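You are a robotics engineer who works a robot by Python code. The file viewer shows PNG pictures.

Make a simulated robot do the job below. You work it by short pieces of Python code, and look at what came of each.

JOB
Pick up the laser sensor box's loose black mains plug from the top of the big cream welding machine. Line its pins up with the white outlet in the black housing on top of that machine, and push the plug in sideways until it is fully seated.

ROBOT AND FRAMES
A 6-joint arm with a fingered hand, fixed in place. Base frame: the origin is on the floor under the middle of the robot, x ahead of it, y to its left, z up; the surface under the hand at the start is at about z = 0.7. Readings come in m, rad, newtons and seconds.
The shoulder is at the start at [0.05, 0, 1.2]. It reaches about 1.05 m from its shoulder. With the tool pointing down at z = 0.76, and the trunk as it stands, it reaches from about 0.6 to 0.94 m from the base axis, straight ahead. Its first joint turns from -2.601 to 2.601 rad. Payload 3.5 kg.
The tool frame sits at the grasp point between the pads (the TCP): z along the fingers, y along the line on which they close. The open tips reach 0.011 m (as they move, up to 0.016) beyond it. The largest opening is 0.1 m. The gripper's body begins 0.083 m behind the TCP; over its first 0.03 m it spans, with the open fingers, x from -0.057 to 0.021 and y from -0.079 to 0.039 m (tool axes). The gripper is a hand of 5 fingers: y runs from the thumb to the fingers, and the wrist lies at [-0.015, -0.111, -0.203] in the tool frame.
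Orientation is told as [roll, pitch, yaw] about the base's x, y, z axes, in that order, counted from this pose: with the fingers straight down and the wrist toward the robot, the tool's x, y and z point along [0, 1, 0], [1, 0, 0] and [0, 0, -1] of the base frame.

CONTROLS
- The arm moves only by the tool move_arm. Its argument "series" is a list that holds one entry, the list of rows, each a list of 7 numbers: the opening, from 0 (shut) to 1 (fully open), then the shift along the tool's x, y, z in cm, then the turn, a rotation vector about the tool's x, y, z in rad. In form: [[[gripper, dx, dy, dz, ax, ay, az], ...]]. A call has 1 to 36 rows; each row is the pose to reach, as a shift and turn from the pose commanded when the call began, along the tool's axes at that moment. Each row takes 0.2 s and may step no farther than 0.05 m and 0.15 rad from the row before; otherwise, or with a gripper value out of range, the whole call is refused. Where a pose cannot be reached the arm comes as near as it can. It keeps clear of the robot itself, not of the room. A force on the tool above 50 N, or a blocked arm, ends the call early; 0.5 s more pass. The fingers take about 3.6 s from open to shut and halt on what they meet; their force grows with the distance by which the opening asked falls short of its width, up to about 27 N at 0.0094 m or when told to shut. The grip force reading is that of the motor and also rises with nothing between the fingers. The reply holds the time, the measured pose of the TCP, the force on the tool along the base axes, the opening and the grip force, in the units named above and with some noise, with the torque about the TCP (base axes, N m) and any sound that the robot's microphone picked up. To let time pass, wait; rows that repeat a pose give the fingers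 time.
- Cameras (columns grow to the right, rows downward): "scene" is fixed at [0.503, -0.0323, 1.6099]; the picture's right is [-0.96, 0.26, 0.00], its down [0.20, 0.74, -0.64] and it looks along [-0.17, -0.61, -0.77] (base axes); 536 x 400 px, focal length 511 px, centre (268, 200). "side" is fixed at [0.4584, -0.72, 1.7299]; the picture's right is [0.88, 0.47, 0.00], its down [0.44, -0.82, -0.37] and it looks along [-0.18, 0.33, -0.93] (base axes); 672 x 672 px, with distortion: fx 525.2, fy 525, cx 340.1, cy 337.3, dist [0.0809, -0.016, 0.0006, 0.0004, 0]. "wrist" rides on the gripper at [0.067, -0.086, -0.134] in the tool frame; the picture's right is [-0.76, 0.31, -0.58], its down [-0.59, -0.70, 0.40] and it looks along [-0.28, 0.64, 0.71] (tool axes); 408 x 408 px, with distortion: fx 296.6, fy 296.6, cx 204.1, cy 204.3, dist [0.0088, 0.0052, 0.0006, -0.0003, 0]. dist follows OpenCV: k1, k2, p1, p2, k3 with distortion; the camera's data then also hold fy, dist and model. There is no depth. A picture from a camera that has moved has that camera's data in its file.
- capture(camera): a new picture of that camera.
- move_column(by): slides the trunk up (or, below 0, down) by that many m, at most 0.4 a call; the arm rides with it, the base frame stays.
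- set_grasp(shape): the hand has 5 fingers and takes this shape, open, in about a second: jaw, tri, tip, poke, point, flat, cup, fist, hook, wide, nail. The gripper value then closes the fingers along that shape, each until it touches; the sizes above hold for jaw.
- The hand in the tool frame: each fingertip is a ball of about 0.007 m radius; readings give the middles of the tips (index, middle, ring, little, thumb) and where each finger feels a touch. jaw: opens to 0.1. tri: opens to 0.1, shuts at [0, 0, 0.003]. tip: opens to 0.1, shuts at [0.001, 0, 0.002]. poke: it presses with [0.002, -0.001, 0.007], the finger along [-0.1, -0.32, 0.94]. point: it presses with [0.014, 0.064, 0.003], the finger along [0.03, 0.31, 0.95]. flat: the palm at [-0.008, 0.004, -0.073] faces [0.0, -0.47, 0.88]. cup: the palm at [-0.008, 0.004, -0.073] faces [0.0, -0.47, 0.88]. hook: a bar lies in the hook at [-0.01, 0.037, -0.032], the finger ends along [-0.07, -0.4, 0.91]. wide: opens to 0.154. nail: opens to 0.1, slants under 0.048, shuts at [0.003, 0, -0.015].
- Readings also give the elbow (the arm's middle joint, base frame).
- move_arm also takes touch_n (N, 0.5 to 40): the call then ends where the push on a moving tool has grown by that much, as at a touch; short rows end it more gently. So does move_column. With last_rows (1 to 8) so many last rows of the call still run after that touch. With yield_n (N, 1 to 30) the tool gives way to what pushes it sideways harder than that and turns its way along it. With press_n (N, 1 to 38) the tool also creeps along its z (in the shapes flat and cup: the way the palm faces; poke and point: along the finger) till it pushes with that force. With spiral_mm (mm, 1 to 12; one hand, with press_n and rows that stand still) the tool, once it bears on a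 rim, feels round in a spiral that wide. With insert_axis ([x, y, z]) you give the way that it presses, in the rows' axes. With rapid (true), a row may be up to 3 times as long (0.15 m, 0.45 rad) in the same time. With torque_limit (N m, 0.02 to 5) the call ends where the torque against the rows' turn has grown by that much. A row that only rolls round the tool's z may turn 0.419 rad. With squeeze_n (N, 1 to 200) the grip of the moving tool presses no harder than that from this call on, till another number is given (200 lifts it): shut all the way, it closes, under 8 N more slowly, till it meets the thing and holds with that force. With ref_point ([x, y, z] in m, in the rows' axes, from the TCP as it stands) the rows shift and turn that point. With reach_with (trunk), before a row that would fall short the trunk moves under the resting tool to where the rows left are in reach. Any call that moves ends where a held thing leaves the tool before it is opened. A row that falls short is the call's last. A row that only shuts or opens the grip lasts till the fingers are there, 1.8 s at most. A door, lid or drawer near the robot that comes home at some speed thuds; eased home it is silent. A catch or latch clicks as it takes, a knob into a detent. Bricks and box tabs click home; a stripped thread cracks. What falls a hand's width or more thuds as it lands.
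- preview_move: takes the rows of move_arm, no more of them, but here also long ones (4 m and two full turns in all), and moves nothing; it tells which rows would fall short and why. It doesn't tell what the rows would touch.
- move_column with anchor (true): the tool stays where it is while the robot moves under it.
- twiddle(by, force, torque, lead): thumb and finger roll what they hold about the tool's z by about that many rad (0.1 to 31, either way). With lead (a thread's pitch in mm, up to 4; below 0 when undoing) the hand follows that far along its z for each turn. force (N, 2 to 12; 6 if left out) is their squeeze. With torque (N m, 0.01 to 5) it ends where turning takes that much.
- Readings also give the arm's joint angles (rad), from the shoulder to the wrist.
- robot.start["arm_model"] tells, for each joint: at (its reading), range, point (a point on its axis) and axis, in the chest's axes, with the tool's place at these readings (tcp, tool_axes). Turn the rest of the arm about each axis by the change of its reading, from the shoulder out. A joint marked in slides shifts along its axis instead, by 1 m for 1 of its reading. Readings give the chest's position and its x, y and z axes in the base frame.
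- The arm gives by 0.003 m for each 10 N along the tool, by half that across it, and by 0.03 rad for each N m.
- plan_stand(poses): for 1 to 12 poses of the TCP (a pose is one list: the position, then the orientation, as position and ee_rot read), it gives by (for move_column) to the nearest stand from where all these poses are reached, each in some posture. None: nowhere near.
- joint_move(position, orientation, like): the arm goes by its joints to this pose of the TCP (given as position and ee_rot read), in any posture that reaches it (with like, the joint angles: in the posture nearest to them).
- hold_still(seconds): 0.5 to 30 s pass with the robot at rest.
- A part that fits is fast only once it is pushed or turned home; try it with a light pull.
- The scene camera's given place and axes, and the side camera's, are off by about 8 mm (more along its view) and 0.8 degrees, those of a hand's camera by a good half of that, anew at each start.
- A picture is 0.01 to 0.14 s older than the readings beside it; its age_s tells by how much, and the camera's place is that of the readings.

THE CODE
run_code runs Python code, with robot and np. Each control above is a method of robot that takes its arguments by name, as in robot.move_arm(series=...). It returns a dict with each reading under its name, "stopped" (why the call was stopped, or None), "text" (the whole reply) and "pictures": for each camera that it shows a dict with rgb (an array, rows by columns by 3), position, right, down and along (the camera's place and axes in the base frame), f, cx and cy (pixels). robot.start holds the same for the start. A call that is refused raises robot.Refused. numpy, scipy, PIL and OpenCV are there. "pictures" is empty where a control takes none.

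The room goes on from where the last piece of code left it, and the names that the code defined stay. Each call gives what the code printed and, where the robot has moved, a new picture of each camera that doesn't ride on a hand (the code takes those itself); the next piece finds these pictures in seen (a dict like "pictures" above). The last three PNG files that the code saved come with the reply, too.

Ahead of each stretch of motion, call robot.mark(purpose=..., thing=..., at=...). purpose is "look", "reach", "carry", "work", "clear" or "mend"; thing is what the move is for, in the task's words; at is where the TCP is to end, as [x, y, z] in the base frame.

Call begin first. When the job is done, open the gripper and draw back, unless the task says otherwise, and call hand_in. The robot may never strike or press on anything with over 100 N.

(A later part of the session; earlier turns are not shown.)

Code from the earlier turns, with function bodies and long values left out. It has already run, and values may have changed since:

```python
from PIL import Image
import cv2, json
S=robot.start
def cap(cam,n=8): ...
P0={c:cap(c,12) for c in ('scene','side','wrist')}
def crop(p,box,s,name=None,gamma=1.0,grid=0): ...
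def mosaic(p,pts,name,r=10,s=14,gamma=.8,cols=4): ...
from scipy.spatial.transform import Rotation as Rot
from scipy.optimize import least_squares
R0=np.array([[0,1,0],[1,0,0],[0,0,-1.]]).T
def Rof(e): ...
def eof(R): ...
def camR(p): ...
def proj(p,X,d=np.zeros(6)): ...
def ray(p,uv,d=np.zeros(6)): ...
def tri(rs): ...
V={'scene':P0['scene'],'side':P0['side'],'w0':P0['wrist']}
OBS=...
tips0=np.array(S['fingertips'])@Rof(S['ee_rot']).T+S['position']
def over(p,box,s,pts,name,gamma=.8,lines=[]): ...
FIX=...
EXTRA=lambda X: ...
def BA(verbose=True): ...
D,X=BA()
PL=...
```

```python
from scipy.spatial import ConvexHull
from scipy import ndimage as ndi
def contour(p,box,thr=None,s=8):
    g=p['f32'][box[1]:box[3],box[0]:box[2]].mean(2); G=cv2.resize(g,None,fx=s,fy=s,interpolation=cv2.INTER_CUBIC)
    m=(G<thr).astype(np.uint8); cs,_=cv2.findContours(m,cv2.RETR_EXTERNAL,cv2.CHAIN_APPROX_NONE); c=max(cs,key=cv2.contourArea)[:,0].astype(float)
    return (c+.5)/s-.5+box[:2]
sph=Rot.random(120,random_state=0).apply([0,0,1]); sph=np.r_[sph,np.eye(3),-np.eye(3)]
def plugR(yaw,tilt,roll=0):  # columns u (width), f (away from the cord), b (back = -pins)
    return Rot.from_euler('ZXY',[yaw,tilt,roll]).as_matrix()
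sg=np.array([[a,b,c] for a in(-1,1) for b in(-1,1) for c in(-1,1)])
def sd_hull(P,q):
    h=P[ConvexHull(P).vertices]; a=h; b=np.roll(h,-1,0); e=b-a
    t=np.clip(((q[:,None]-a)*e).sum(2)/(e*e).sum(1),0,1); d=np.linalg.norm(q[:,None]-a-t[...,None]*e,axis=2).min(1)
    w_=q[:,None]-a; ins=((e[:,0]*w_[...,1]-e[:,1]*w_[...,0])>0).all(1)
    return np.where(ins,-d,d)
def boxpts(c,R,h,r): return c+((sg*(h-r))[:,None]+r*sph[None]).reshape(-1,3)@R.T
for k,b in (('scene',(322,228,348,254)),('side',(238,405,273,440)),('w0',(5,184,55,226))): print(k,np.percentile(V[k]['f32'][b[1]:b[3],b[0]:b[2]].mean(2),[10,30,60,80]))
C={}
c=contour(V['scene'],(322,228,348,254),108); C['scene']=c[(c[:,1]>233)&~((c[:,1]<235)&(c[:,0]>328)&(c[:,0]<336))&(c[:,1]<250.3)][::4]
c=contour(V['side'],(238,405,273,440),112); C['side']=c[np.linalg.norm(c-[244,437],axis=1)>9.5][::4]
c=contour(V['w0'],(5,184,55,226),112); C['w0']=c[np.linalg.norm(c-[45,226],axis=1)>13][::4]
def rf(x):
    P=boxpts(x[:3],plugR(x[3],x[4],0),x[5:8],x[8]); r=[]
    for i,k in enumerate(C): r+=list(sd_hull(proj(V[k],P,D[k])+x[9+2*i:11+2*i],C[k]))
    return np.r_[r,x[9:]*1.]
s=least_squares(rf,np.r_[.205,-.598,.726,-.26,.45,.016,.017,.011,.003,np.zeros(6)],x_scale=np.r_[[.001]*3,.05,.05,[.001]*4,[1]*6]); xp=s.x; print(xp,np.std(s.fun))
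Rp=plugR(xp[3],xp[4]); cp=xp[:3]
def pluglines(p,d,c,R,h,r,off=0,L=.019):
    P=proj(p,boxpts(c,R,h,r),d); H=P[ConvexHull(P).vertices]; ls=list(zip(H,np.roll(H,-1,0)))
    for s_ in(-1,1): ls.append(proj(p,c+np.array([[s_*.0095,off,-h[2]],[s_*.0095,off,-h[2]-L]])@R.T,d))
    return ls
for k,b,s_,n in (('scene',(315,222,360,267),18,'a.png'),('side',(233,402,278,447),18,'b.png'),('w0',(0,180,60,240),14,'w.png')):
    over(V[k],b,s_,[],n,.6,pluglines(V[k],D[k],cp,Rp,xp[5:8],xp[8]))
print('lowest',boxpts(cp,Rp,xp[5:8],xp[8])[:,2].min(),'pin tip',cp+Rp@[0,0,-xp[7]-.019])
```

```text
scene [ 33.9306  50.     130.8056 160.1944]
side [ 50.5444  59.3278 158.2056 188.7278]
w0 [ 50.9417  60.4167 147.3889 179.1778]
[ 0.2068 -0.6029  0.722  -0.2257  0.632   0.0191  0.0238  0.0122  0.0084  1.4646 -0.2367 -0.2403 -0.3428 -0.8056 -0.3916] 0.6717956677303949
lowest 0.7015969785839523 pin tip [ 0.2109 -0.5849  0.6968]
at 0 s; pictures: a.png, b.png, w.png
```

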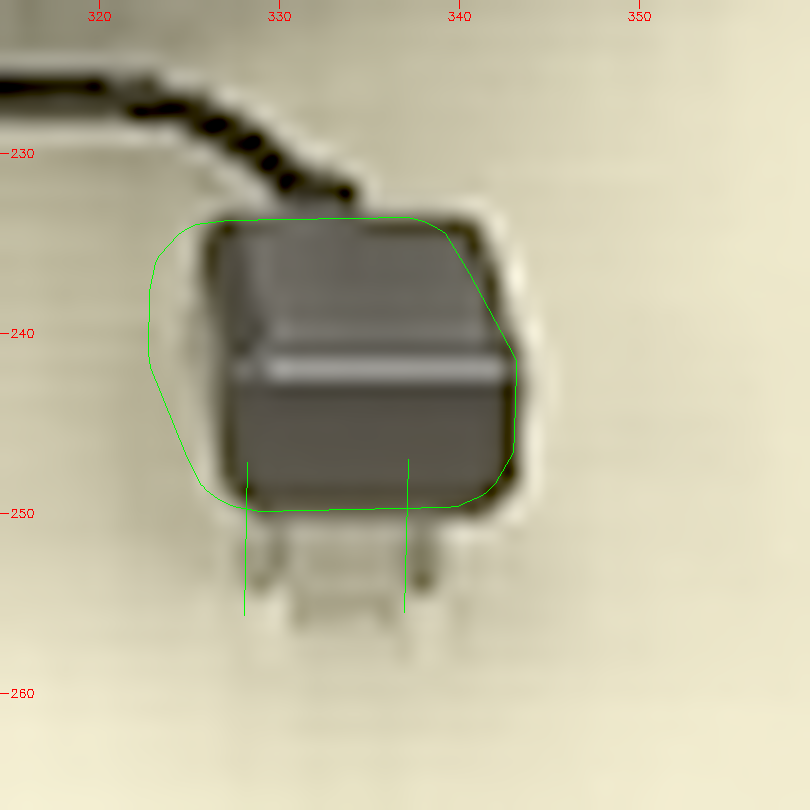

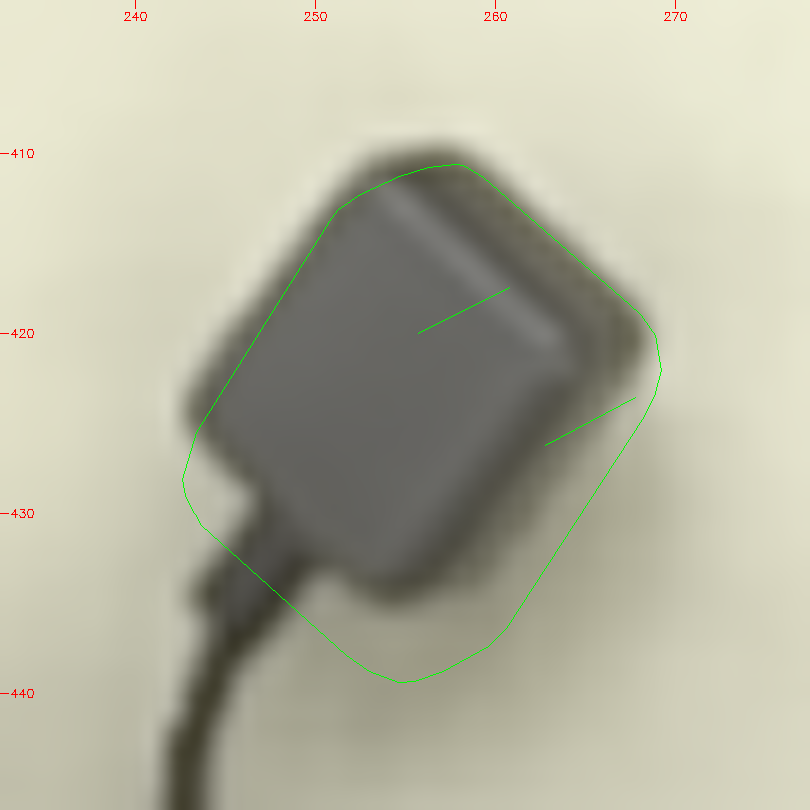

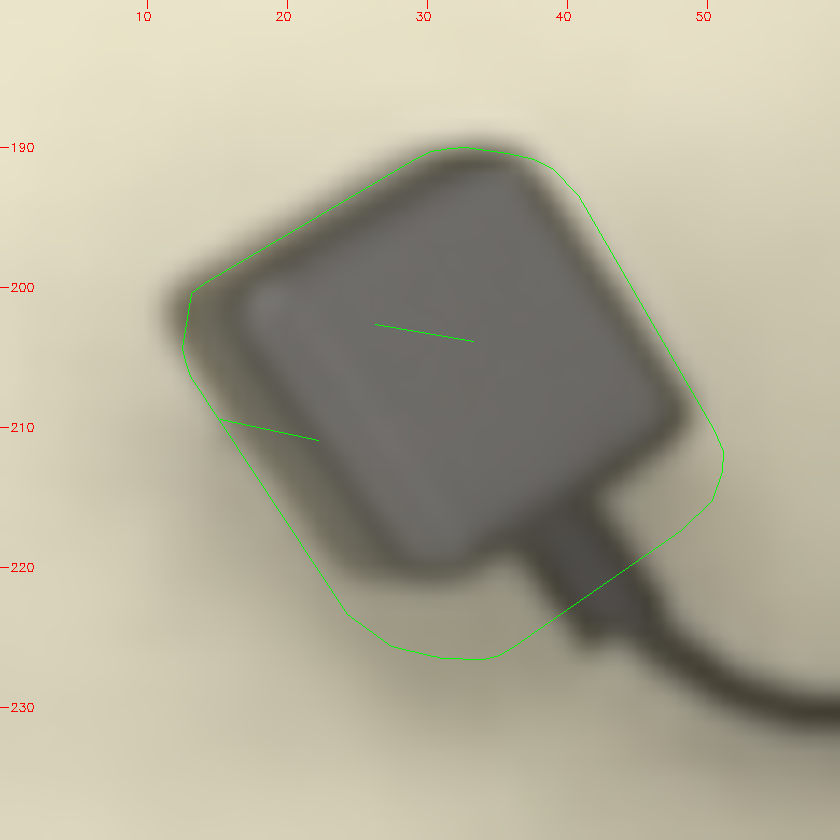

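```python
def edges(p,P2,skip,rng=2.5,step=.7,sign=1):
    g=p['f32'].mean(2); H=P2[ConvexHull(P2).vertices]; out=[]
    Hc=np.r_[H,H[:1]]; L=np.r_[0,np.cumsum(np.linalg.norm(np.diff(Hc,axis=0),axis=1))]
    at=lambda t:np.array([np.interp(t%L[-1],L,Hc[:,0]),np.interp(t%L[-1],L,Hc[:,1])])
    gs=ndi.spline_filter(g)
    for t in np.arange(0,L[-1],step):
        q=at(t); e=at(t+.8)-at(t-.8); n=np.array([e[1],-e[0]])/np.linalg.norm(e)
        if skip(q): continue
        ts=np.arange(-rng,rng+.01,.1); v=lambda o:ndi.map_coordinates(gs,(q+(ts+o)[:,None]*n).T[::-1],order=3,prefilter=False)
        dv=sign*(v(.5)-v(-.5)); i=dv.argmax()
        if 0<i<len(ts)-1: out.append(q+ts[i]*n)
    return np.array(out)
SK={'scene':lambda q:q[1]<236 and 328<q[0]<336,'side':lambda q:np.linalg.norm(q-[248.5,431])<4,'w0':lambda q:np.linalg.norm(q-[39.5,216.5])<5.5}
xp=np.r_[.205,-.598,.726,-.26,.45,.016,.018,.011,.003,np.zeros(6)]
for it in range(3):
    P=boxpts(xp[:3],plugR(xp[3],xp[4]),xp[5:8],xp[8])
    C={k:edges(V[k],proj(V[k],P,D[k]),SK[k]) for k in SK}
    s=least_squares(rf,xp,x_scale=np.r_[[.001]*3,.05,.05,[.001]*4,[1]*6],loss='soft_l1',f_scale=.3); xp=s.x; print(xp,np.std(s.fun))
Rp=plugR(xp[3],xp[4]); cp=xp[:3]
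for k,b,s_,n in (('scene',(315,222,360,267),18,'a.png'),('side',(233,402,278,447),18,'b.png'),('w0',(0,180,60,240),14,'w.png')):
    over(V[k],b,s_,C[k],n,.6,pluglines(V[k],D[k],cp,Rp,xp[5:8],xp[8]))
print('lowest',boxpts(cp,Rp,xp[5:8],xp[8])[:,2].min(),'pin tip',cp+Rp@[0,0,-xp[7]-.019])
```

```text
[ 0.2064 -0.5993  0.7269 -0.2505  0.4575  0.0172  0.0191  0.012   0.005   0.6809  0.1787 -0.4858 -0.3534  0.0103 -0.1746] 0.21801994819966877
[ 0.2065 -0.5994  0.7266 -0.2514  0.4629  0.0172  0.0192  0.012   0.0051  0.7696  0.1008 -0.561  -0.4391 -0.0588 -0.2057] 0.22043989368090902
[ 0.2065 -0.5994  0.7267 -0.2517  0.4578  0.0172  0.0192  0.012   0.0052  0.752   0.1138 -0.5456 -0.4172 -0.0452 -0.1967] 0.22066147626974386
lowest 0.7093047480112816 pin tip [ 0.2099 -0.5861  0.6988]
at 0 s; pictures: a.png, b.png, w.png
```

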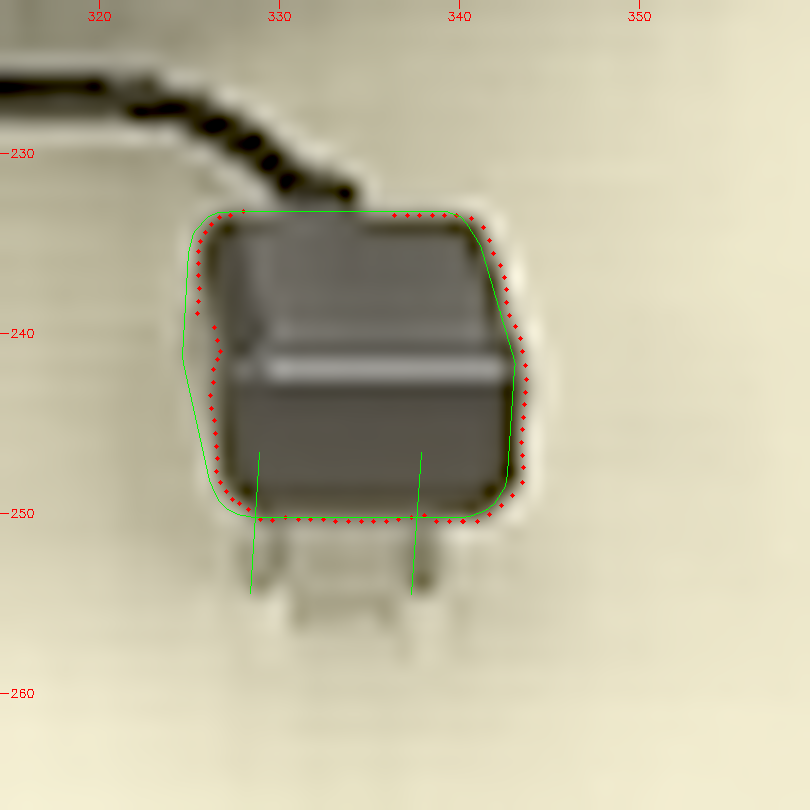

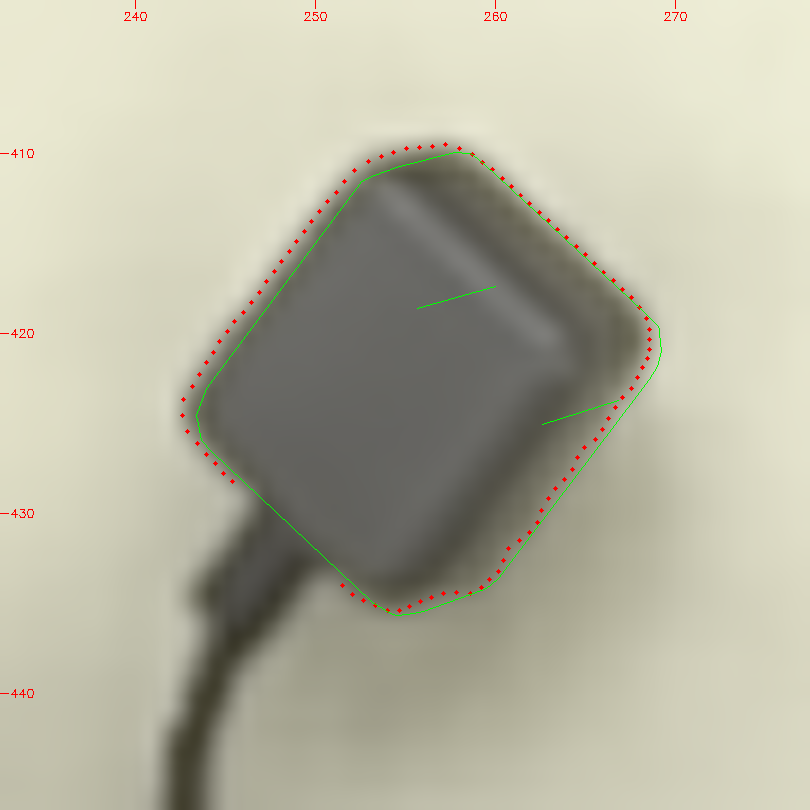

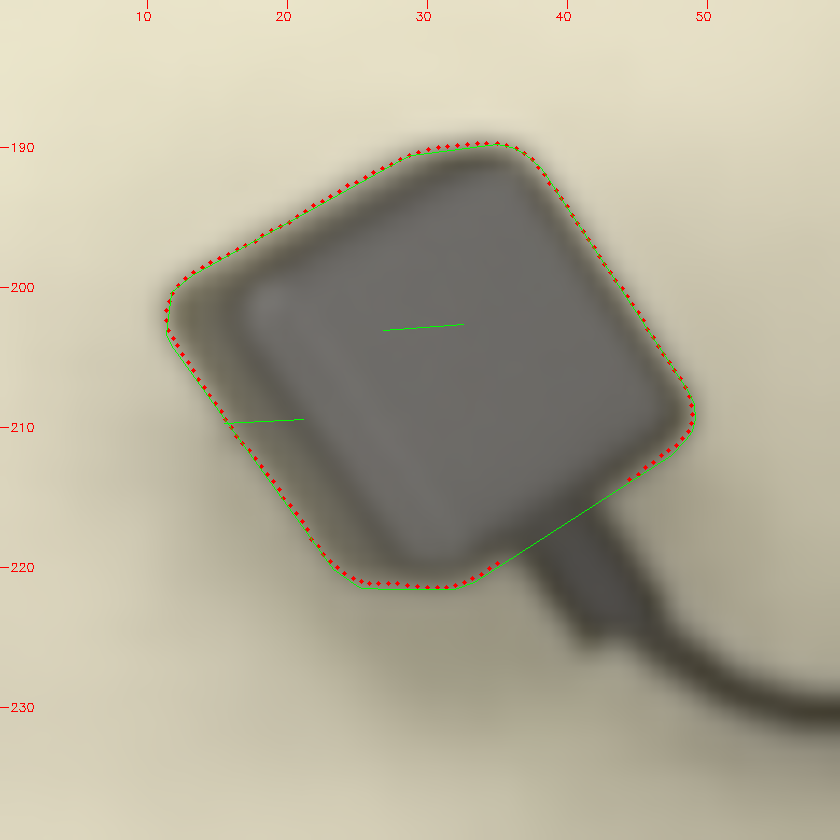

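```python
AM=S['arm_model']
def FK(q,ch=np.array(S['chest position']),links=False):
    T=np.eye(4); L=[]
    for i in range(7):
        d=q[i]-AM['at'][i]; a=np.array(AM['axis'][i]); p=np.array(AM['point'][i]); M=np.eye(4)
        if AM['slides'][i]: M[:3,3]=a*d
        elif np.linalg.norm(a)>0: M[:3,:3]=Rot.from_rotvec(a/np.linalg.norm(a)*d).as_matrix(); M[:3,3]=p-M[:3,:3]@p
        T=T@M; L.append(ch+T[:3,:3]@p+T[:3,3])
    out=(ch+T[:3,:3]@AM['tcp']+T[:3,3],T[:3,:3]@np.array(AM['tool_axes']).T)
    return out+(np.array(L),) if links else out
def IK(p,R,q0):
    def f(q):
        a,B=FK(q); return np.r_[a-p,.2*Rot.from_matrix(B@R.T).as_rotvec(),q[2]]
    s=least_squares(f,q0); return s.x,np.abs(s.fun).max()
lean=.03
def Rgrasp(yaw,lean): return Rot.from_euler('ZX',[yaw,-lean]).as_matrix()@R0
Rg=Rgrasp(xp[3],lean); ct=np.array([-.001,0,.004]); pg=cp-Rg@ct
Rpf=np.array([[0,-1,0],[0,0,1],[-1,0,0.]]).T
Rf=Rpf@Rp.T@Rg; H=(X['h1']+X['h2'])/2; pf=H-[.012,0,0]-Rf@ct
print(pg,eof(Rg),pf,eof(Rf),'\n',Rf, np.linalg.norm(Rot.from_matrix(Rg.T@Rf).as_rotvec()))
q=np.array(S['joint angles'])
def slerp(A,B,t): return A@Rot.from_rotvec(t*Rot.from_matrix(A.T@B).as_rotvec()).as_matrix()
path=[(pg+[0,.01,.1],Rg),(pg,Rg),(pg+[0,.01,.08],Rg)]+[((1-t)*(pg+[0,.01,.08])+t*(pf-[.06,0,0]),slerp(Rg,Rf,t)) for t in np.linspace(.125,1,8)]+[(pf,Rf)]
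for p,R in path:
    q,e=IK(p,R,q); print(p,q,round(e,4),FK(q,links=True)[2][5])
```

```text
[ 0.2068 -0.5983  0.7306] [-0.03    0.     -0.2517] [ 0.6272 -0.4615  0.8006] [ 1.083   0.     -1.5708] 
 [[ 0.4687  0.      0.8834]
 [-0.     -1.      0.    ]
 [ 0.8834  0.     -0.4687]] 1.670373826048331
[ 0.2068 -0.5883  0.8306] [ 1.4873  1.2878  0.      0.1149  0.6722 -1.122  -1.4948] 0.0 [ 0.0968 -0.5693  1.034 ]
[ 0.2068 -0.5983  0.7306] [ 1.4886  1.1413  0.      0.1592  0.7243 -1.0105 -1.6034] 0.0 [ 0.0968 -0.5793  0.934 ]
[ 0.2068 -0.5883  0.8106] [ 1.4873  1.2558 -0.      0.1208  0.6821 -1.097  -1.5172] 0.0 [ 0.0968 -0.5693  1.014 ]
[ 0.2518 -0.5724  0.8094] [ 1.4411  1.2272  0.      0.1131  0.7884 -1.0391 -1.3595] 0.0 [ 0.1214 -0.5538  1.0003]
[ 0.2969 -0.5566  0.8081] [ 1.3881  1.1929 -0.      0.1044  0.9027 -0.9589 -1.2152] 0.0 [ 0.1478 -0.5342  0.9844]
[ 0.3419 -0.5408  0.8069] [ 1.3256  1.1541  0.      0.0956  1.0287 -0.8578 -1.0871] 0.0 [ 0.1769 -0.5106  0.9671]
[ 0.387  -0.5249  0.8056] [ 1.2508  1.1127 -0.      0.0878  1.1734 -0.7377 -0.9805] 0.0 [ 0.2093 -0.4835  0.9489]
[ 0.432  -0.5091  0.8044] [ 1.1616  1.0716  0.      0.0825  1.3506 -0.6019 -0.9065] 0.0 [ 0.2456 -0.4532  0.9306]
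[ 0.4771 -0.4932  0.8031] [ 1.0571  1.0345 -0.      0.0814  1.5896 -0.4566 -0.892 ] 0.0 [ 0.2862 -0.4204  0.913 ]
[ 0.5222 -0.4774  0.8018] [ 0.9392  1.0057  0.      0.0859  1.9668 -0.3155 -1.0126] 0.0 [ 0.3313 -0.3858  0.8967]
[ 0.5672 -0.4615  0.8006] [ 0.8124  0.989   0.      0.0973  2.6701 -0.2192 -1.4569] 0.0 [ 0.3808 -0.3503  0.8824]
[ 0.6272 -0.4615  0.8006] [ 0.7294  1.0277  0.      0.1338  3.0039 -0.1608 -1.7514] 0.0 [ 0.4408 -0.3503  0.8824]
at 0 s; pictures: none, as the robot has not moved
```

```python
for dz in (-.2,-.25,-.3):
    print(dz); q=np.array(S['joint angles'])
    for p,R in path:
        q,e=IK(p-[0,0,dz],R,q); print(p,q,round(e,4))
print(robot.plan_stand(poses=[list(map(float,np.r_[p,eof(R)])) for p,R in (path[0],path[1],path[-2],path[-1])]))
```

```text
-0.2
[ 0.2068 -0.5883  0.8306] [ 1.4876  1.6299  0.      0.0925  0.606  -1.3978 -1.2813] 0.0
[ 0.2068 -0.5983  0.7306] [ 1.4889  1.4575 -0.      0.1051  0.6311 -1.258  -1.3853] 0.0
[ 0.2068 -0.5883  0.8106] [ 1.4875  1.595  -0.      0.0916  0.6098 -1.3692 -1.3016] 0.0
[ 0.2518 -0.5724  0.8094] [ 1.4414  1.5711  0.      0.0786  0.6885 -1.295  -1.1086] 0.0
[ 0.2969 -0.5566  0.8081] [ 1.3884  1.542   0.      0.0636  0.7624 -1.1959 -0.9227] 0.0
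[ 0.3419 -0.5408  0.8069] [ 1.326   1.5083  0.      0.0475  0.8298 -1.0724 -0.7423] 0.0
[ 0.387  -0.5249  0.8056] [ 1.2512  1.4708  0.      0.032   0.8893 -0.9252 -0.5641] 0.0
[ 0.432  -0.5091  0.8044] [ 1.162   1.4314 -0.      0.0188  0.9373 -0.7558 -0.3819] 0.0
[ 0.4771 -0.4932  0.8031] [ 1.0576  1.3928 -0.      0.0104  0.9627 -0.5674 -0.1813] 0.0
[ 0.5222 -0.4774  0.8018] [ 0.9397  1.3585 -0.      0.009   0.9245 -0.3673  0.0813] 0.0
[ 0.5672 -0.4615  0.8006] [ 0.8129  1.3326 -0.      0.0165  0.5955 -0.1778  0.6346] 0.0
[ 0.6272 -0.4615  0.8006] [ 0.7299  1.3516 -0.      0.0584  0.1354 -0.1662  1.1205] 0.0
-0.25
[ 0.2068 -0.5883  0.8306] [ 1.4876  1.7164 -0.      0.0976  0.5992 -1.4692 -1.2319] 0.0
[ 0.2068 -0.5983  0.7306] [ 1.4889  1.543  -0.      0.1016  0.6168 -1.3274 -1.3334] 0.0
[ 0.2068 -0.5883  0.8106] [ 1.4876  1.682  -0.      0.0951  0.6015 -1.4408 -1.2514] 0.0
[ 0.2518 -0.5724  0.8094] [ 1.4414  1.6603  0.      0.0809  0.6747 -1.3644 -1.0508] 0.0
[ 0.2969 -0.5566  0.8081] [ 1.3885  1.6339  0.      0.0645  0.7401 -1.2632 -0.8562] 0.0
[ 0.3419 -0.5408  0.8069] [ 1.326   1.6031  0.      0.0468  0.7952 -1.1378 -0.6653] 0.0
[ 0.387  -0.5249  0.8056] [ 1.2513  1.5686  0.      0.0294  0.837  -0.9889 -0.4733] 0.0
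[ 0.432  -0.5091  0.8044] [ 1.1621  1.5317 -0.      0.0144  0.8591 -0.8184 -0.2712] 0.0
[ 0.4771 -0.4932  0.8031] [ 1.0577  1.4946 -0.      0.0041  0.8454 -0.6306 -0.0394] 0.0
[ 0.5222 -0.4774  0.8018] [ 0.9398  1.4603  0.      0.001   0.7465 -0.436   0.2745] 0.0
[ 0.5672 -0.4615  0.8006] [ 0.813   1.4325  0.      0.0071  0.3867 -0.2664  0.8485] 0.0
[ 0.6272 -0.4615  0.8006] [ 0.73    1.4438 -0.      0.0498  0.0881 -0.2579  1.1688] 0.0
-0.3
[ 0.2068 -0.5883  0.8306] [ 1.4877  1.8008  0.      0.107   0.5961 -1.5389 -1.1844] 0.0
[ 0.2068 -0.5983  0.7306] [ 1.489   1.6289 -0.      0.1024  0.6064 -1.3978 -1.2831] 0.0
[ 0.2068 -0.5883  0.8106] [ 1.4877  1.7674 -0.      0.1028  0.5969 -1.5113 -1.2031] 0.0
[ 0.2518 -0.5724  0.8094] [ 1.4415  1.7482  0.      0.0876  0.6652 -1.4333 -0.9955] 0.0
[ 0.2969 -0.5566  0.8081] [ 1.3886  1.7248  0.      0.07    0.7231 -1.3309 -0.7932] 0.0
[ 0.3419 -0.5408  0.8069] [ 1.3261  1.6974 -0.      0.0508  0.7672 -1.2048 -0.5933] 0.0
[ 0.387  -0.5249  0.8056] [ 1.2514  1.6665  0.      0.0318  0.7935 -1.0561 -0.3899] 0.0
[ 0.432  -0.5091  0.8044] [ 1.1622  1.6328 -0.      0.015   0.7941 -0.8871 -0.1725] 0.0
[ 0.4771 -0.4932  0.8031] [ 1.0578  1.598  -0.      0.0029  0.7513 -0.703   0.0802] 0.0
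[ 0.5222 -0.4774  0.8018] [ 0.9399  1.5645 -0.     -0.0019  0.6192 -0.517   0.4177] 0.0
[ 0.5672 -0.4615  0.8006] [ 0.8132  1.5352  0.      0.0028  0.2832 -0.3636  0.9571] 0.0
[ 0.6272 -0.4615  0.8006] [ 0.7301  1.5382 -0.      0.0458  0.0654 -0.3521  1.1925] 0.0
{'stopped': None, 'text': 'by: 0.0', 'by': 0.0, 'pictures': {}}
at 0 s; pictures: scene, side
```

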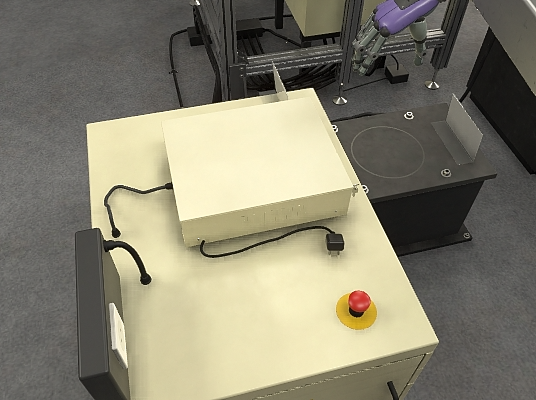

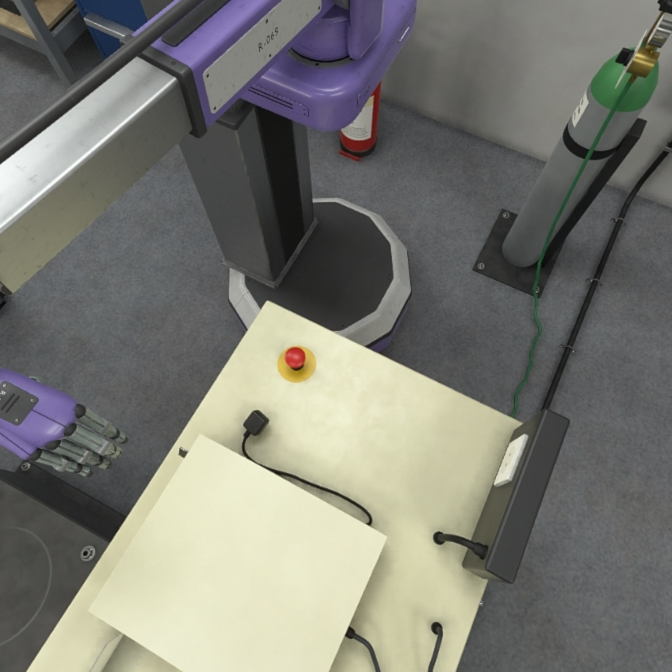

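```python
last=S
def pose(r=None):
    r=r or last; return np.array(r['position']),Rof(r['ee_rot'])
def show(r):
    print({k:v for k,v in r.items() if k not in('text','pictures','chest axes','elbow')})
def rows(poses,gs,base=None):
    p0,B=base or pose()
    return [[float(g)]+list(map(float,np.r_[100*B.T@(p-p0),Rot.from_matrix(B.T@R).as_rotvec()])) for (p,R),g in zip(poses,gs)]
ease=lambda n:(lambda t:t*t*(3-2*t))(np.arange(1,n+1)/n)
def line(p,R,n,g0,g1=None):
    p0,B=pose(); g1=g0 if g1 is None else g1; ts=ease(n)
    return rows([(p0+t*(p-p0),slerp(B,R,t)) for t in ts],g0+(g1-g0)*np.arange(1,n+1)/n)
def go(rs,**k):
    global last
    last=robot.move_arm(series=[rs],**k); show(last); return last
robot.mark(purpose='reach',thing='black mains plug',at=pg.tolist())
last=robot.set_grasp(shape='tri'); show(last)
rs=line(np.array([pg[0]+.003,pg[1]+.012,1.055]),Rg,9,1,.66)
print(robot.preview_move(series=[rs])['text'])
go(rs)
V1=cap('wrist',8); r1=last; crop(V1,(0,0,408,408),2,'w.png',1,20);
```

```text
{'stopped': None, 'clock': 0.9, 'position': [0.0897, -0.7394, 1.0492], 'ee_rot': [0.001, -0.002, 0.0], 'contact_force': [-0.1, 0.8, -0.8], 'torque': [-0.02, 0.03, 0.0], 'gripper_width': 0.0998, 'finger_force': 0.1, 'shape': 'tri', 'fingertips': [[0.009, 0.0549, 0.0004], [-0.0095, 0.0572, 0.0033], [-0.0243, -0.0156, -0.0342], [-0.0353, -0.0137, -0.0434], [0.0002, -0.0578, 0.0026]], 'joint angles': [1.665, 1.641, 0.0, 0.278, 0.648, -1.684, -1.602], 'trunk travel left (down, up)': [-0.695, 0.015], 'chest position': [-0.0016, -0.0011, 1.1993]}
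every row is in reach
fingertips at the last pose, as now bent (base frame): [[0.266, -0.589, 1.056], [0.264, -0.607, 1.052], [0.189, -0.603, 1.092], [0.189, -0.613, 1.1], [0.154, -0.57, 1.053]]
{'stopped': None, 'clock': 3.8, 'position': [0.2113, -0.5824, 1.0552], 'ee_rot': [-0.03, 0.002, -0.252], 'contact_force': [-0.8, 0.0, 1.1], 'torque': [-0.01, -0.02, 0.02], 'gripper_width': 0.0671, 'finger_force': 0.1, 'shape': 'tri', 'fingertips': [[0.0088, 0.0396, 0.0041], [-0.0089, 0.0395, 0.0041], [-0.0228, -0.0169, -0.041], [-0.0335, -0.0156, -0.0488], [0.0004, -0.0414, 0.003]], 'joint angles': [1.48, 1.676, 0.0, 0.089, 0.595, -1.433, -1.248], "joints allow a turn about the tool's z of": [3.142, -1.047], 'trunk travel left (down, up)': [-0.695, 0.015], 'chest position': [-0.0011, -0.0004, 1.2]}
at 4 s; pictures: scene, side, w.png
```

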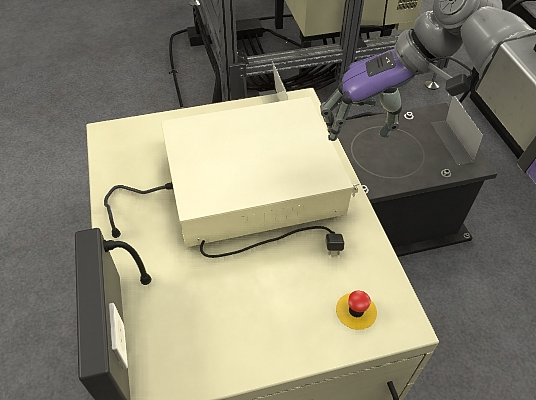

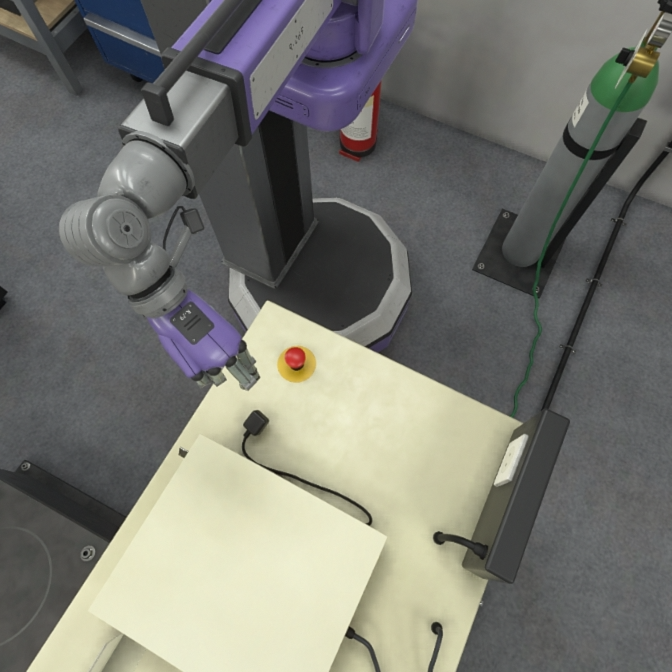

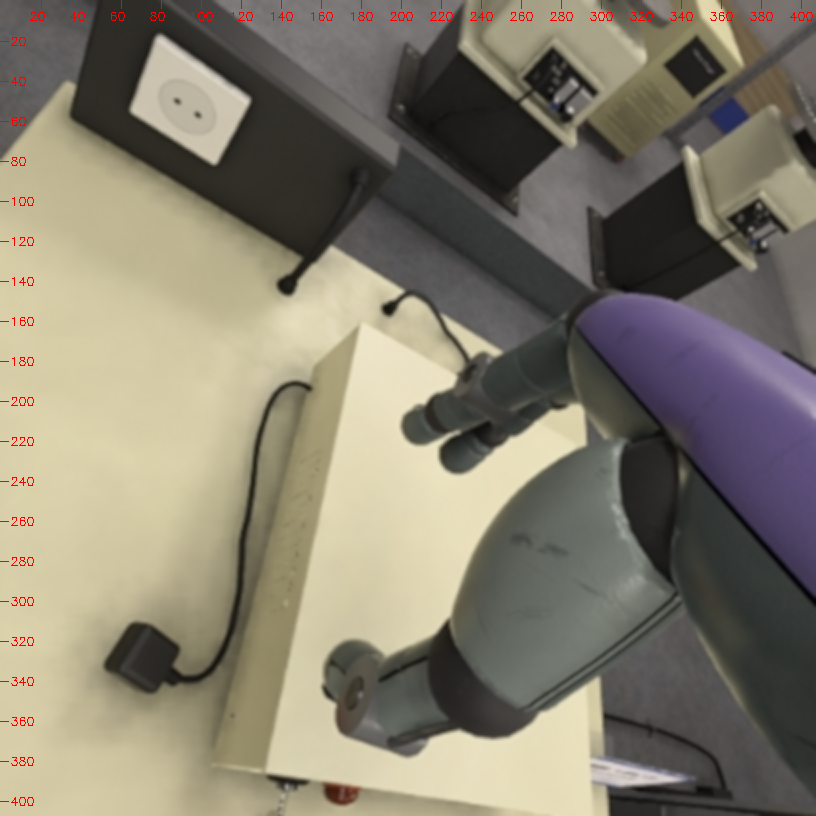

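```python
V['w1']=V1; V['scene1']=cap('scene',6); V['side1']=cap('side',6)
last=robot.move_column(by=-.27); show(last); r2=last
V['w2']=cap('wrist',10); V['scene2']=cap('scene',6); V['side2']=cap('side',6)
over(V['w2'],(0,0,408,408),2,[],'w.png',.8,pluglines(V['w2'],D['wrist'],cp,Rp,xp[5:8],xp[8]))
u=proj(V['w2'],cp,D['wrist'])[0].astype(int); print(u)
over(V['w2'],(u[0]-55,u[1]-55,u[0]+55,u[1]+55),8,[],'a.png',.55,pluglines(V['w2'],D['wrist'],cp,Rp,xp[5:8],xp[8]))
```

```text
{'stopped': None, 'clock': 7.6, 'position': [0.2104, -0.5823, 0.7858], 'ee_rot': [-0.03, 0.002, -0.252], 'contact_force': [-0.2, -1.3, 0.6], 'torque': [-0.02, 0.02, 0.0], 'gripper_width': 0.0671, 'finger_force': 0.0, 'shape': 'tri', 'fingertips': [[0.0088, 0.0396, 0.0041], [-0.0089, 0.0395, 0.0041], [-0.0228, -0.0169, -0.041], [-0.0335, -0.0156, -0.0488], [0.0004, -0.0414, 0.003]], 'joint angles': [1.478, 1.681, 0.0, 0.089, 0.595, -1.436, -1.246], 'trunk travel left (down, up)': [-0.425, 0.285], 'chest position': [-0.0006, 0.0, 0.927]}
[175 295]
at 8 s; pictures: scene, side, w.png, a.png
```

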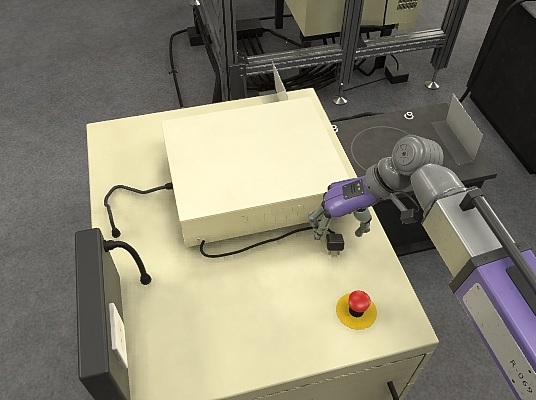

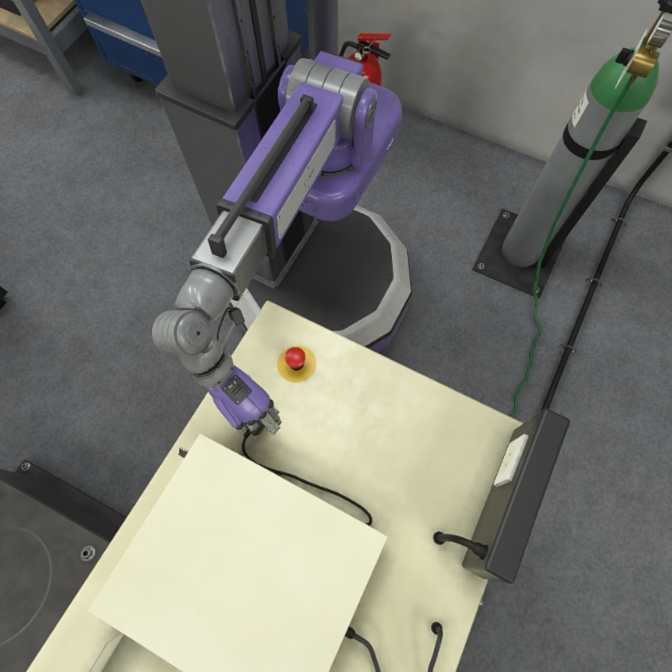

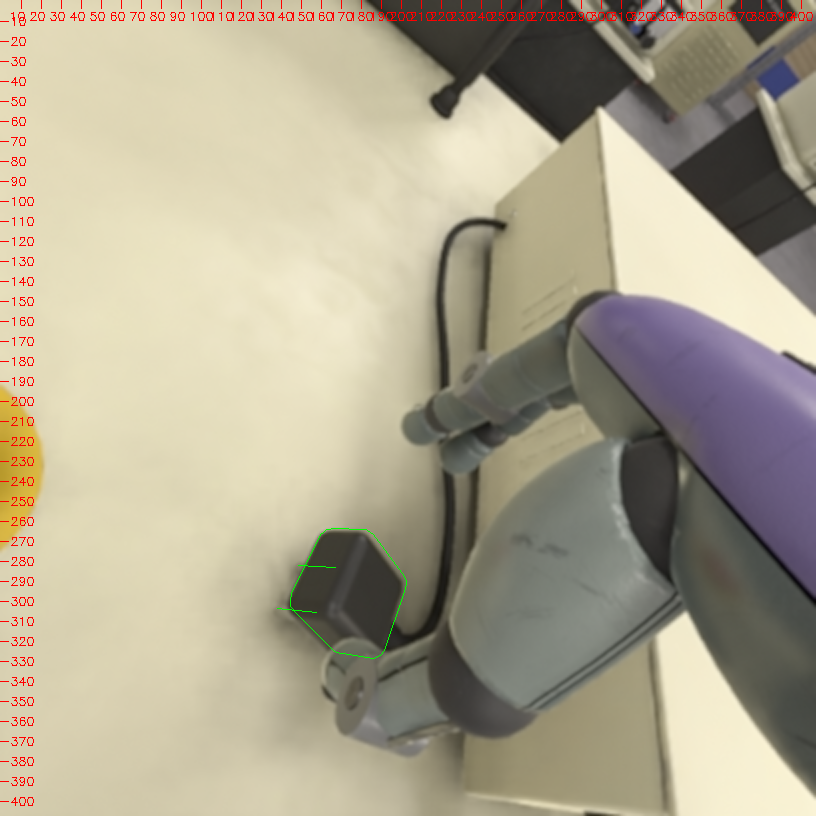

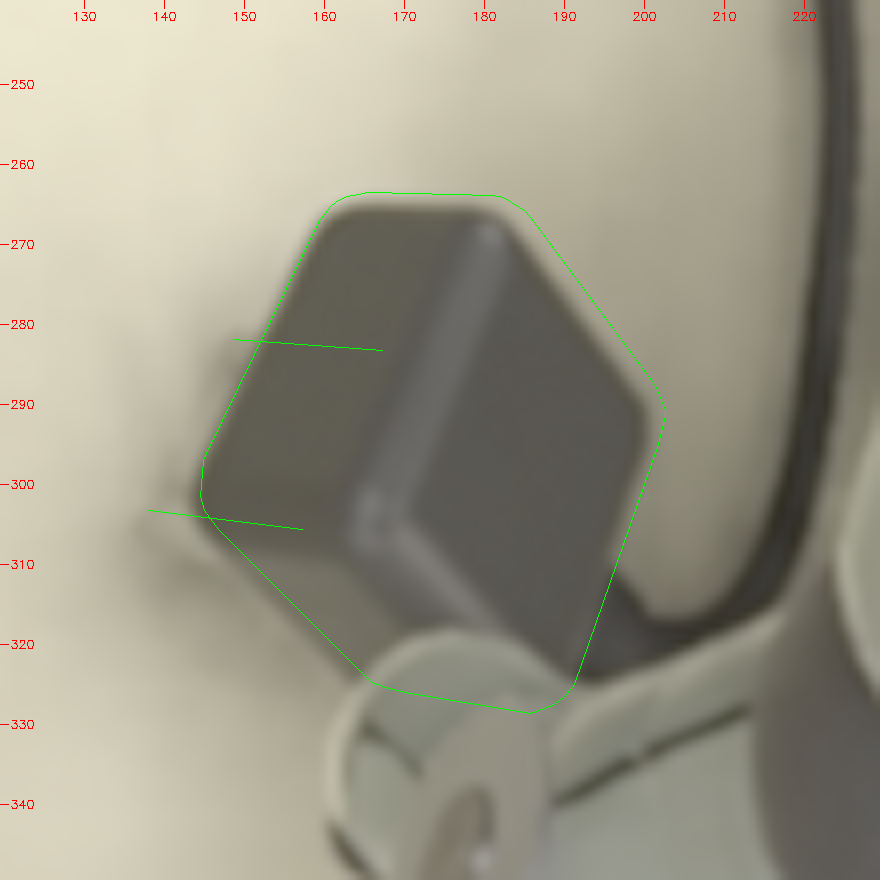

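```python
for v,n in (('w1','a.png'),('w2','b.png')):
    ks=[k for k in X if (lambda u:(u>3).all() and (u<404).all())(proj(V[v],X[k],D['wrist'])[0])]
    us=[proj(V[v],X[k],D['wrist'])[0] for k in ks]; print(v,list(zip(ks,us)))
    mosaic(V[v],[tuple(np.round(u).astype(int)) for u in us],n)
crop(V['w2'],(125,255,215,345),10,'w.png',.6,10);
```

```text
w1 [('boxA', array([181.3618, 158.7544])), ('boxB', array([133.4862, 385.9377])), ('h1', array([88.793 , 48.7089])), ('h2', array([99.1998, 55.6444])), ('grom', array([143.9751, 141.3512])), ('grom2', array([195.03  , 153.4024])), ('pl_bl', array([64.6196, 54.6332])), ('pl_br', array([108.0921,  81.9363]))]
w2 [('boxA', array([301.1354,  50.5365])), ('grom', array([221.8631,  49.6999])), ('grom2', array([278.5629,  80.3529]))]
at 8 s; pictures: a.png, b.png, w.png
```

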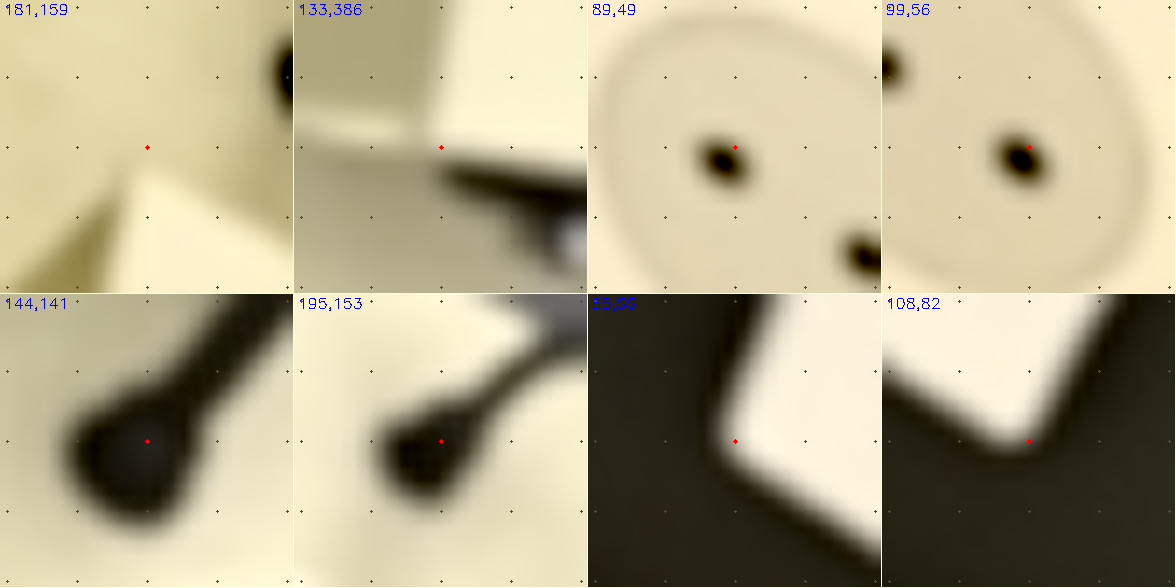

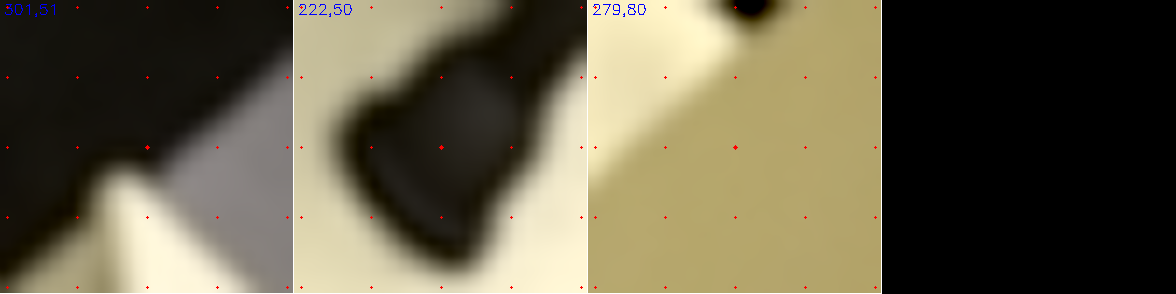

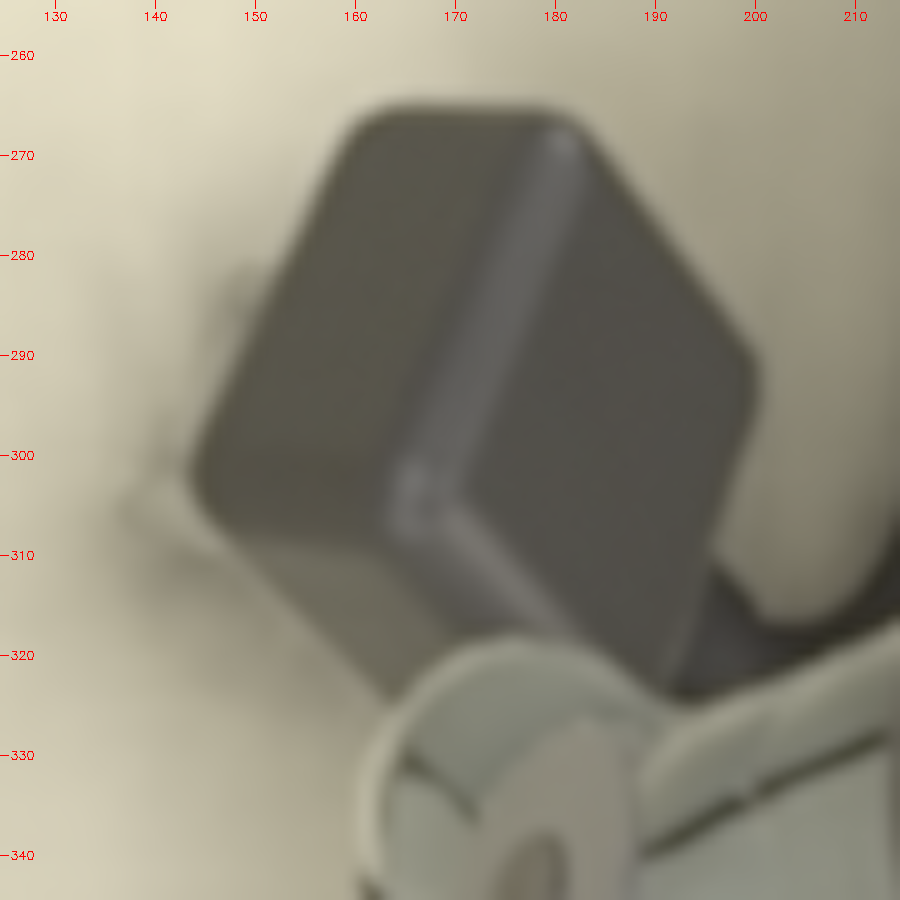

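```python
OBS['boxA'].update(w1=(180.1,160.2),w2=(299,51.7)); OBS['boxB'].update(w1=(131.8,386)); OBS['h1'].update(w1=(88.15,50.1)); OBS['h2'].update(w1=(98.4,56.9))
OBS['grom'].update(w1=(143,142),w2=(221,51.3,1.5)); OBS['grom2'].update(w1=(193.8,153.9)); OBS['pl_bl'].update(w1=(63.2,55.5)); OBS['pl_br'].update(w1=(107.2,83.3))
SK['w1']=lambda q:np.linalg.norm(q-[83,337])<6
SK['w2']=lambda q:(q[0]>161 and q[1]>322) or (q[0]>180 and q[1]>307)
def fitplug(xp):
    xp=np.r_[xp[:9],np.zeros(2*len(SK))]
    global C
    for it in range(3):
        P=boxpts(xp[:3],plugR(xp[3],xp[4]),xp[5:8],xp[8])
        C={k:edges(V[k],proj(V[k],P,D[k])+xp[9+2*i:11+2*i],SK[k],rng=3.5 if it==0 else 2) for i,k in enumerate(SK)}
        s=least_squares(rf,xp,x_scale=np.r_[[.001]*3,.05,.05,[.001]*4,[1]*(2*len(SK))],loss='soft_l1',f_scale=.3); xp=s.x
    print(xp,np.std(s.fun)); return xp
sph=np.r_[Rot.random(300,random_state=0).apply([0,0,1]),np.eye(3),-np.eye(3)]
D,X=BA(False); xp=fitplug(xp)
OBS['plug']={k:tuple(proj(V[k],xp[:3],D[k])[0]+xp[9+2*i:11+2*i])+(.3,) for i,k in enumerate(SK)}
t2=np.array(r2['fingertips'])@pose(r2)[1].T+pose(r2)[0]
D,X=BA(); xp=fitplug(xp)
over(V['w2'],(150,180,270,380),5,proj(V['w2'],t2,D['w2']),'w.png',.7)
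over(V['scene2'],(300,195,380,262),11,proj(V['scene2'],t2,D['scene']),'a.png',.7)
```

```text
[ 0.2045 -0.5986  0.727  -0.2557  0.4552  0.0173  0.0193  0.0116  0.0053  0.443   0.5357 -0.2332 -0.0919 -0.1384  0.017  -0.8382  0.0309  0.0941
 -0.0438] 0.284723590598509
cost 19.601089504266692
[[-0.0004 -0.0014  0.0074  0.005  -0.0028 -0.0192]
 [-0.0069 -0.0025  0.0024 -0.0004  0.003   0.0112]
 [-0.0011 -0.0023 -0.0079  0.0037 -0.001  -0.0018]]
boxA [ 0.5097 -0.6683  0.807 ] [0.0015 0.0015 0.0014] {'scene': (-0.1, -0.5), 'side': (0.4, -0.2), 'w0': (-0.7, 0.1), 'w1': (-0.1, -0.5), 'w2': (0.3, 0.4)}
boxB [ 0.1469 -0.6691  0.8072] [0.001  0.001  0.0013] {'scene': (0.7, 0.2), 'side': (0.5, 0.2), 'w0': (0.2, 0.0), 'w1': (0.1, 0.1)}
boxC [ 0.1466 -0.9707  0.8074] [0.0014 0.0018 0.0016] {'scene': (0.1, 0.2), 'side': (-0.0, 0.1)}
mach [ 0.0791 -0.353   0.6993] [0.002  0.0017 0.0034] {'scene': (0.1, -0.0), 'side': (0.1, 0.1)}
estop [ 0.2078 -0.4513  0.7386] [0.0016 0.0015 0.003 ] {'scene': (-0.0, 0.0), 'side': (-0.0, -0.0)}
h1 [ 0.64   -0.4502  0.7976] [0.0021 0.0018 0.0018] {'scene': (-0.0, -0.2), 'side': (-0.0, 0.1), 'w0': (-0.1, -0.0), 'w1': (-0.1, -0.1)}
h2 [ 0.6399 -0.4696  0.7977] [0.0021 0.0018 0.0018] {'scene': (0.1, 0.1), 'side': (-0.0, 0.1), 'w0': (0.0, 0.1), 'w1': (0.0, -0.1)}
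grom [ 0.5994 -0.6208  0.702 ] [0.002  0.0019 0.0022] {'scene': (-0.1, -0.3), 'side': (0.3, -0.3), 'w0': (-0.1, 0.4), 'w1': (0.0, 0.2), 'w2': (-0.1, -0.6)}
grom2 [ 0.6492 -0.7513  0.7028] [0.0021 0.0022 0.0027] {'scene': (0.2, -0.0), 'side': (0.2, 0.0), 'w1': (0.1, 0.1)}
pl_bl [ 0.6405 -0.4179  0.7549] [0.0023 0.0019 0.0021] {'scene': (0.2, 0.4), 'side': (0.1, -0.5), 'w0': (0.4, 0.0), 'w1': (0.5, 0.2)}
pl_br [ 0.641  -0.503   0.7549] [0.0022 0.0019 0.0021] {'scene': (-0.2, 0.4), 'side': (-0.9, 0.5), 'w0': (-0.1, -0.4), 'w1': (0.1, -0.2)}
plug [ 0.2042 -0.5983  0.7271] [0.001  0.001  0.0014] {'scene': (-0.1, -0.1), 'side': (0.1, -0.1), 'w0': (-0.1, 0.0), 'w1': (0.2, 0.1), 'w2': (-0.1, -0.0)}
[('scene', [-0.7, -0.1]), ('scene', [-0.5, 0.5]), ('side', [-0.7, 0.2]), ('side', [-1.1, 0.1]), ('side', [-0.2, -1.0]), ('w0', [-0.1, 0.0]), ('w0', [-0.4, -0.8]), ('w0', [-0.0, 0.2])]
[ 0.2042 -0.5984  0.7272 -0.2557  0.4528  0.0173  0.0193  0.0116  0.0052  0.1269  0.1497 -0.1151  0.0189  0.0667 -0.0153 -0.2912 -0.0352 -0.0667
  0.0463] 0.2860793007502647
at 8 s; pictures: w.png, a.png
```

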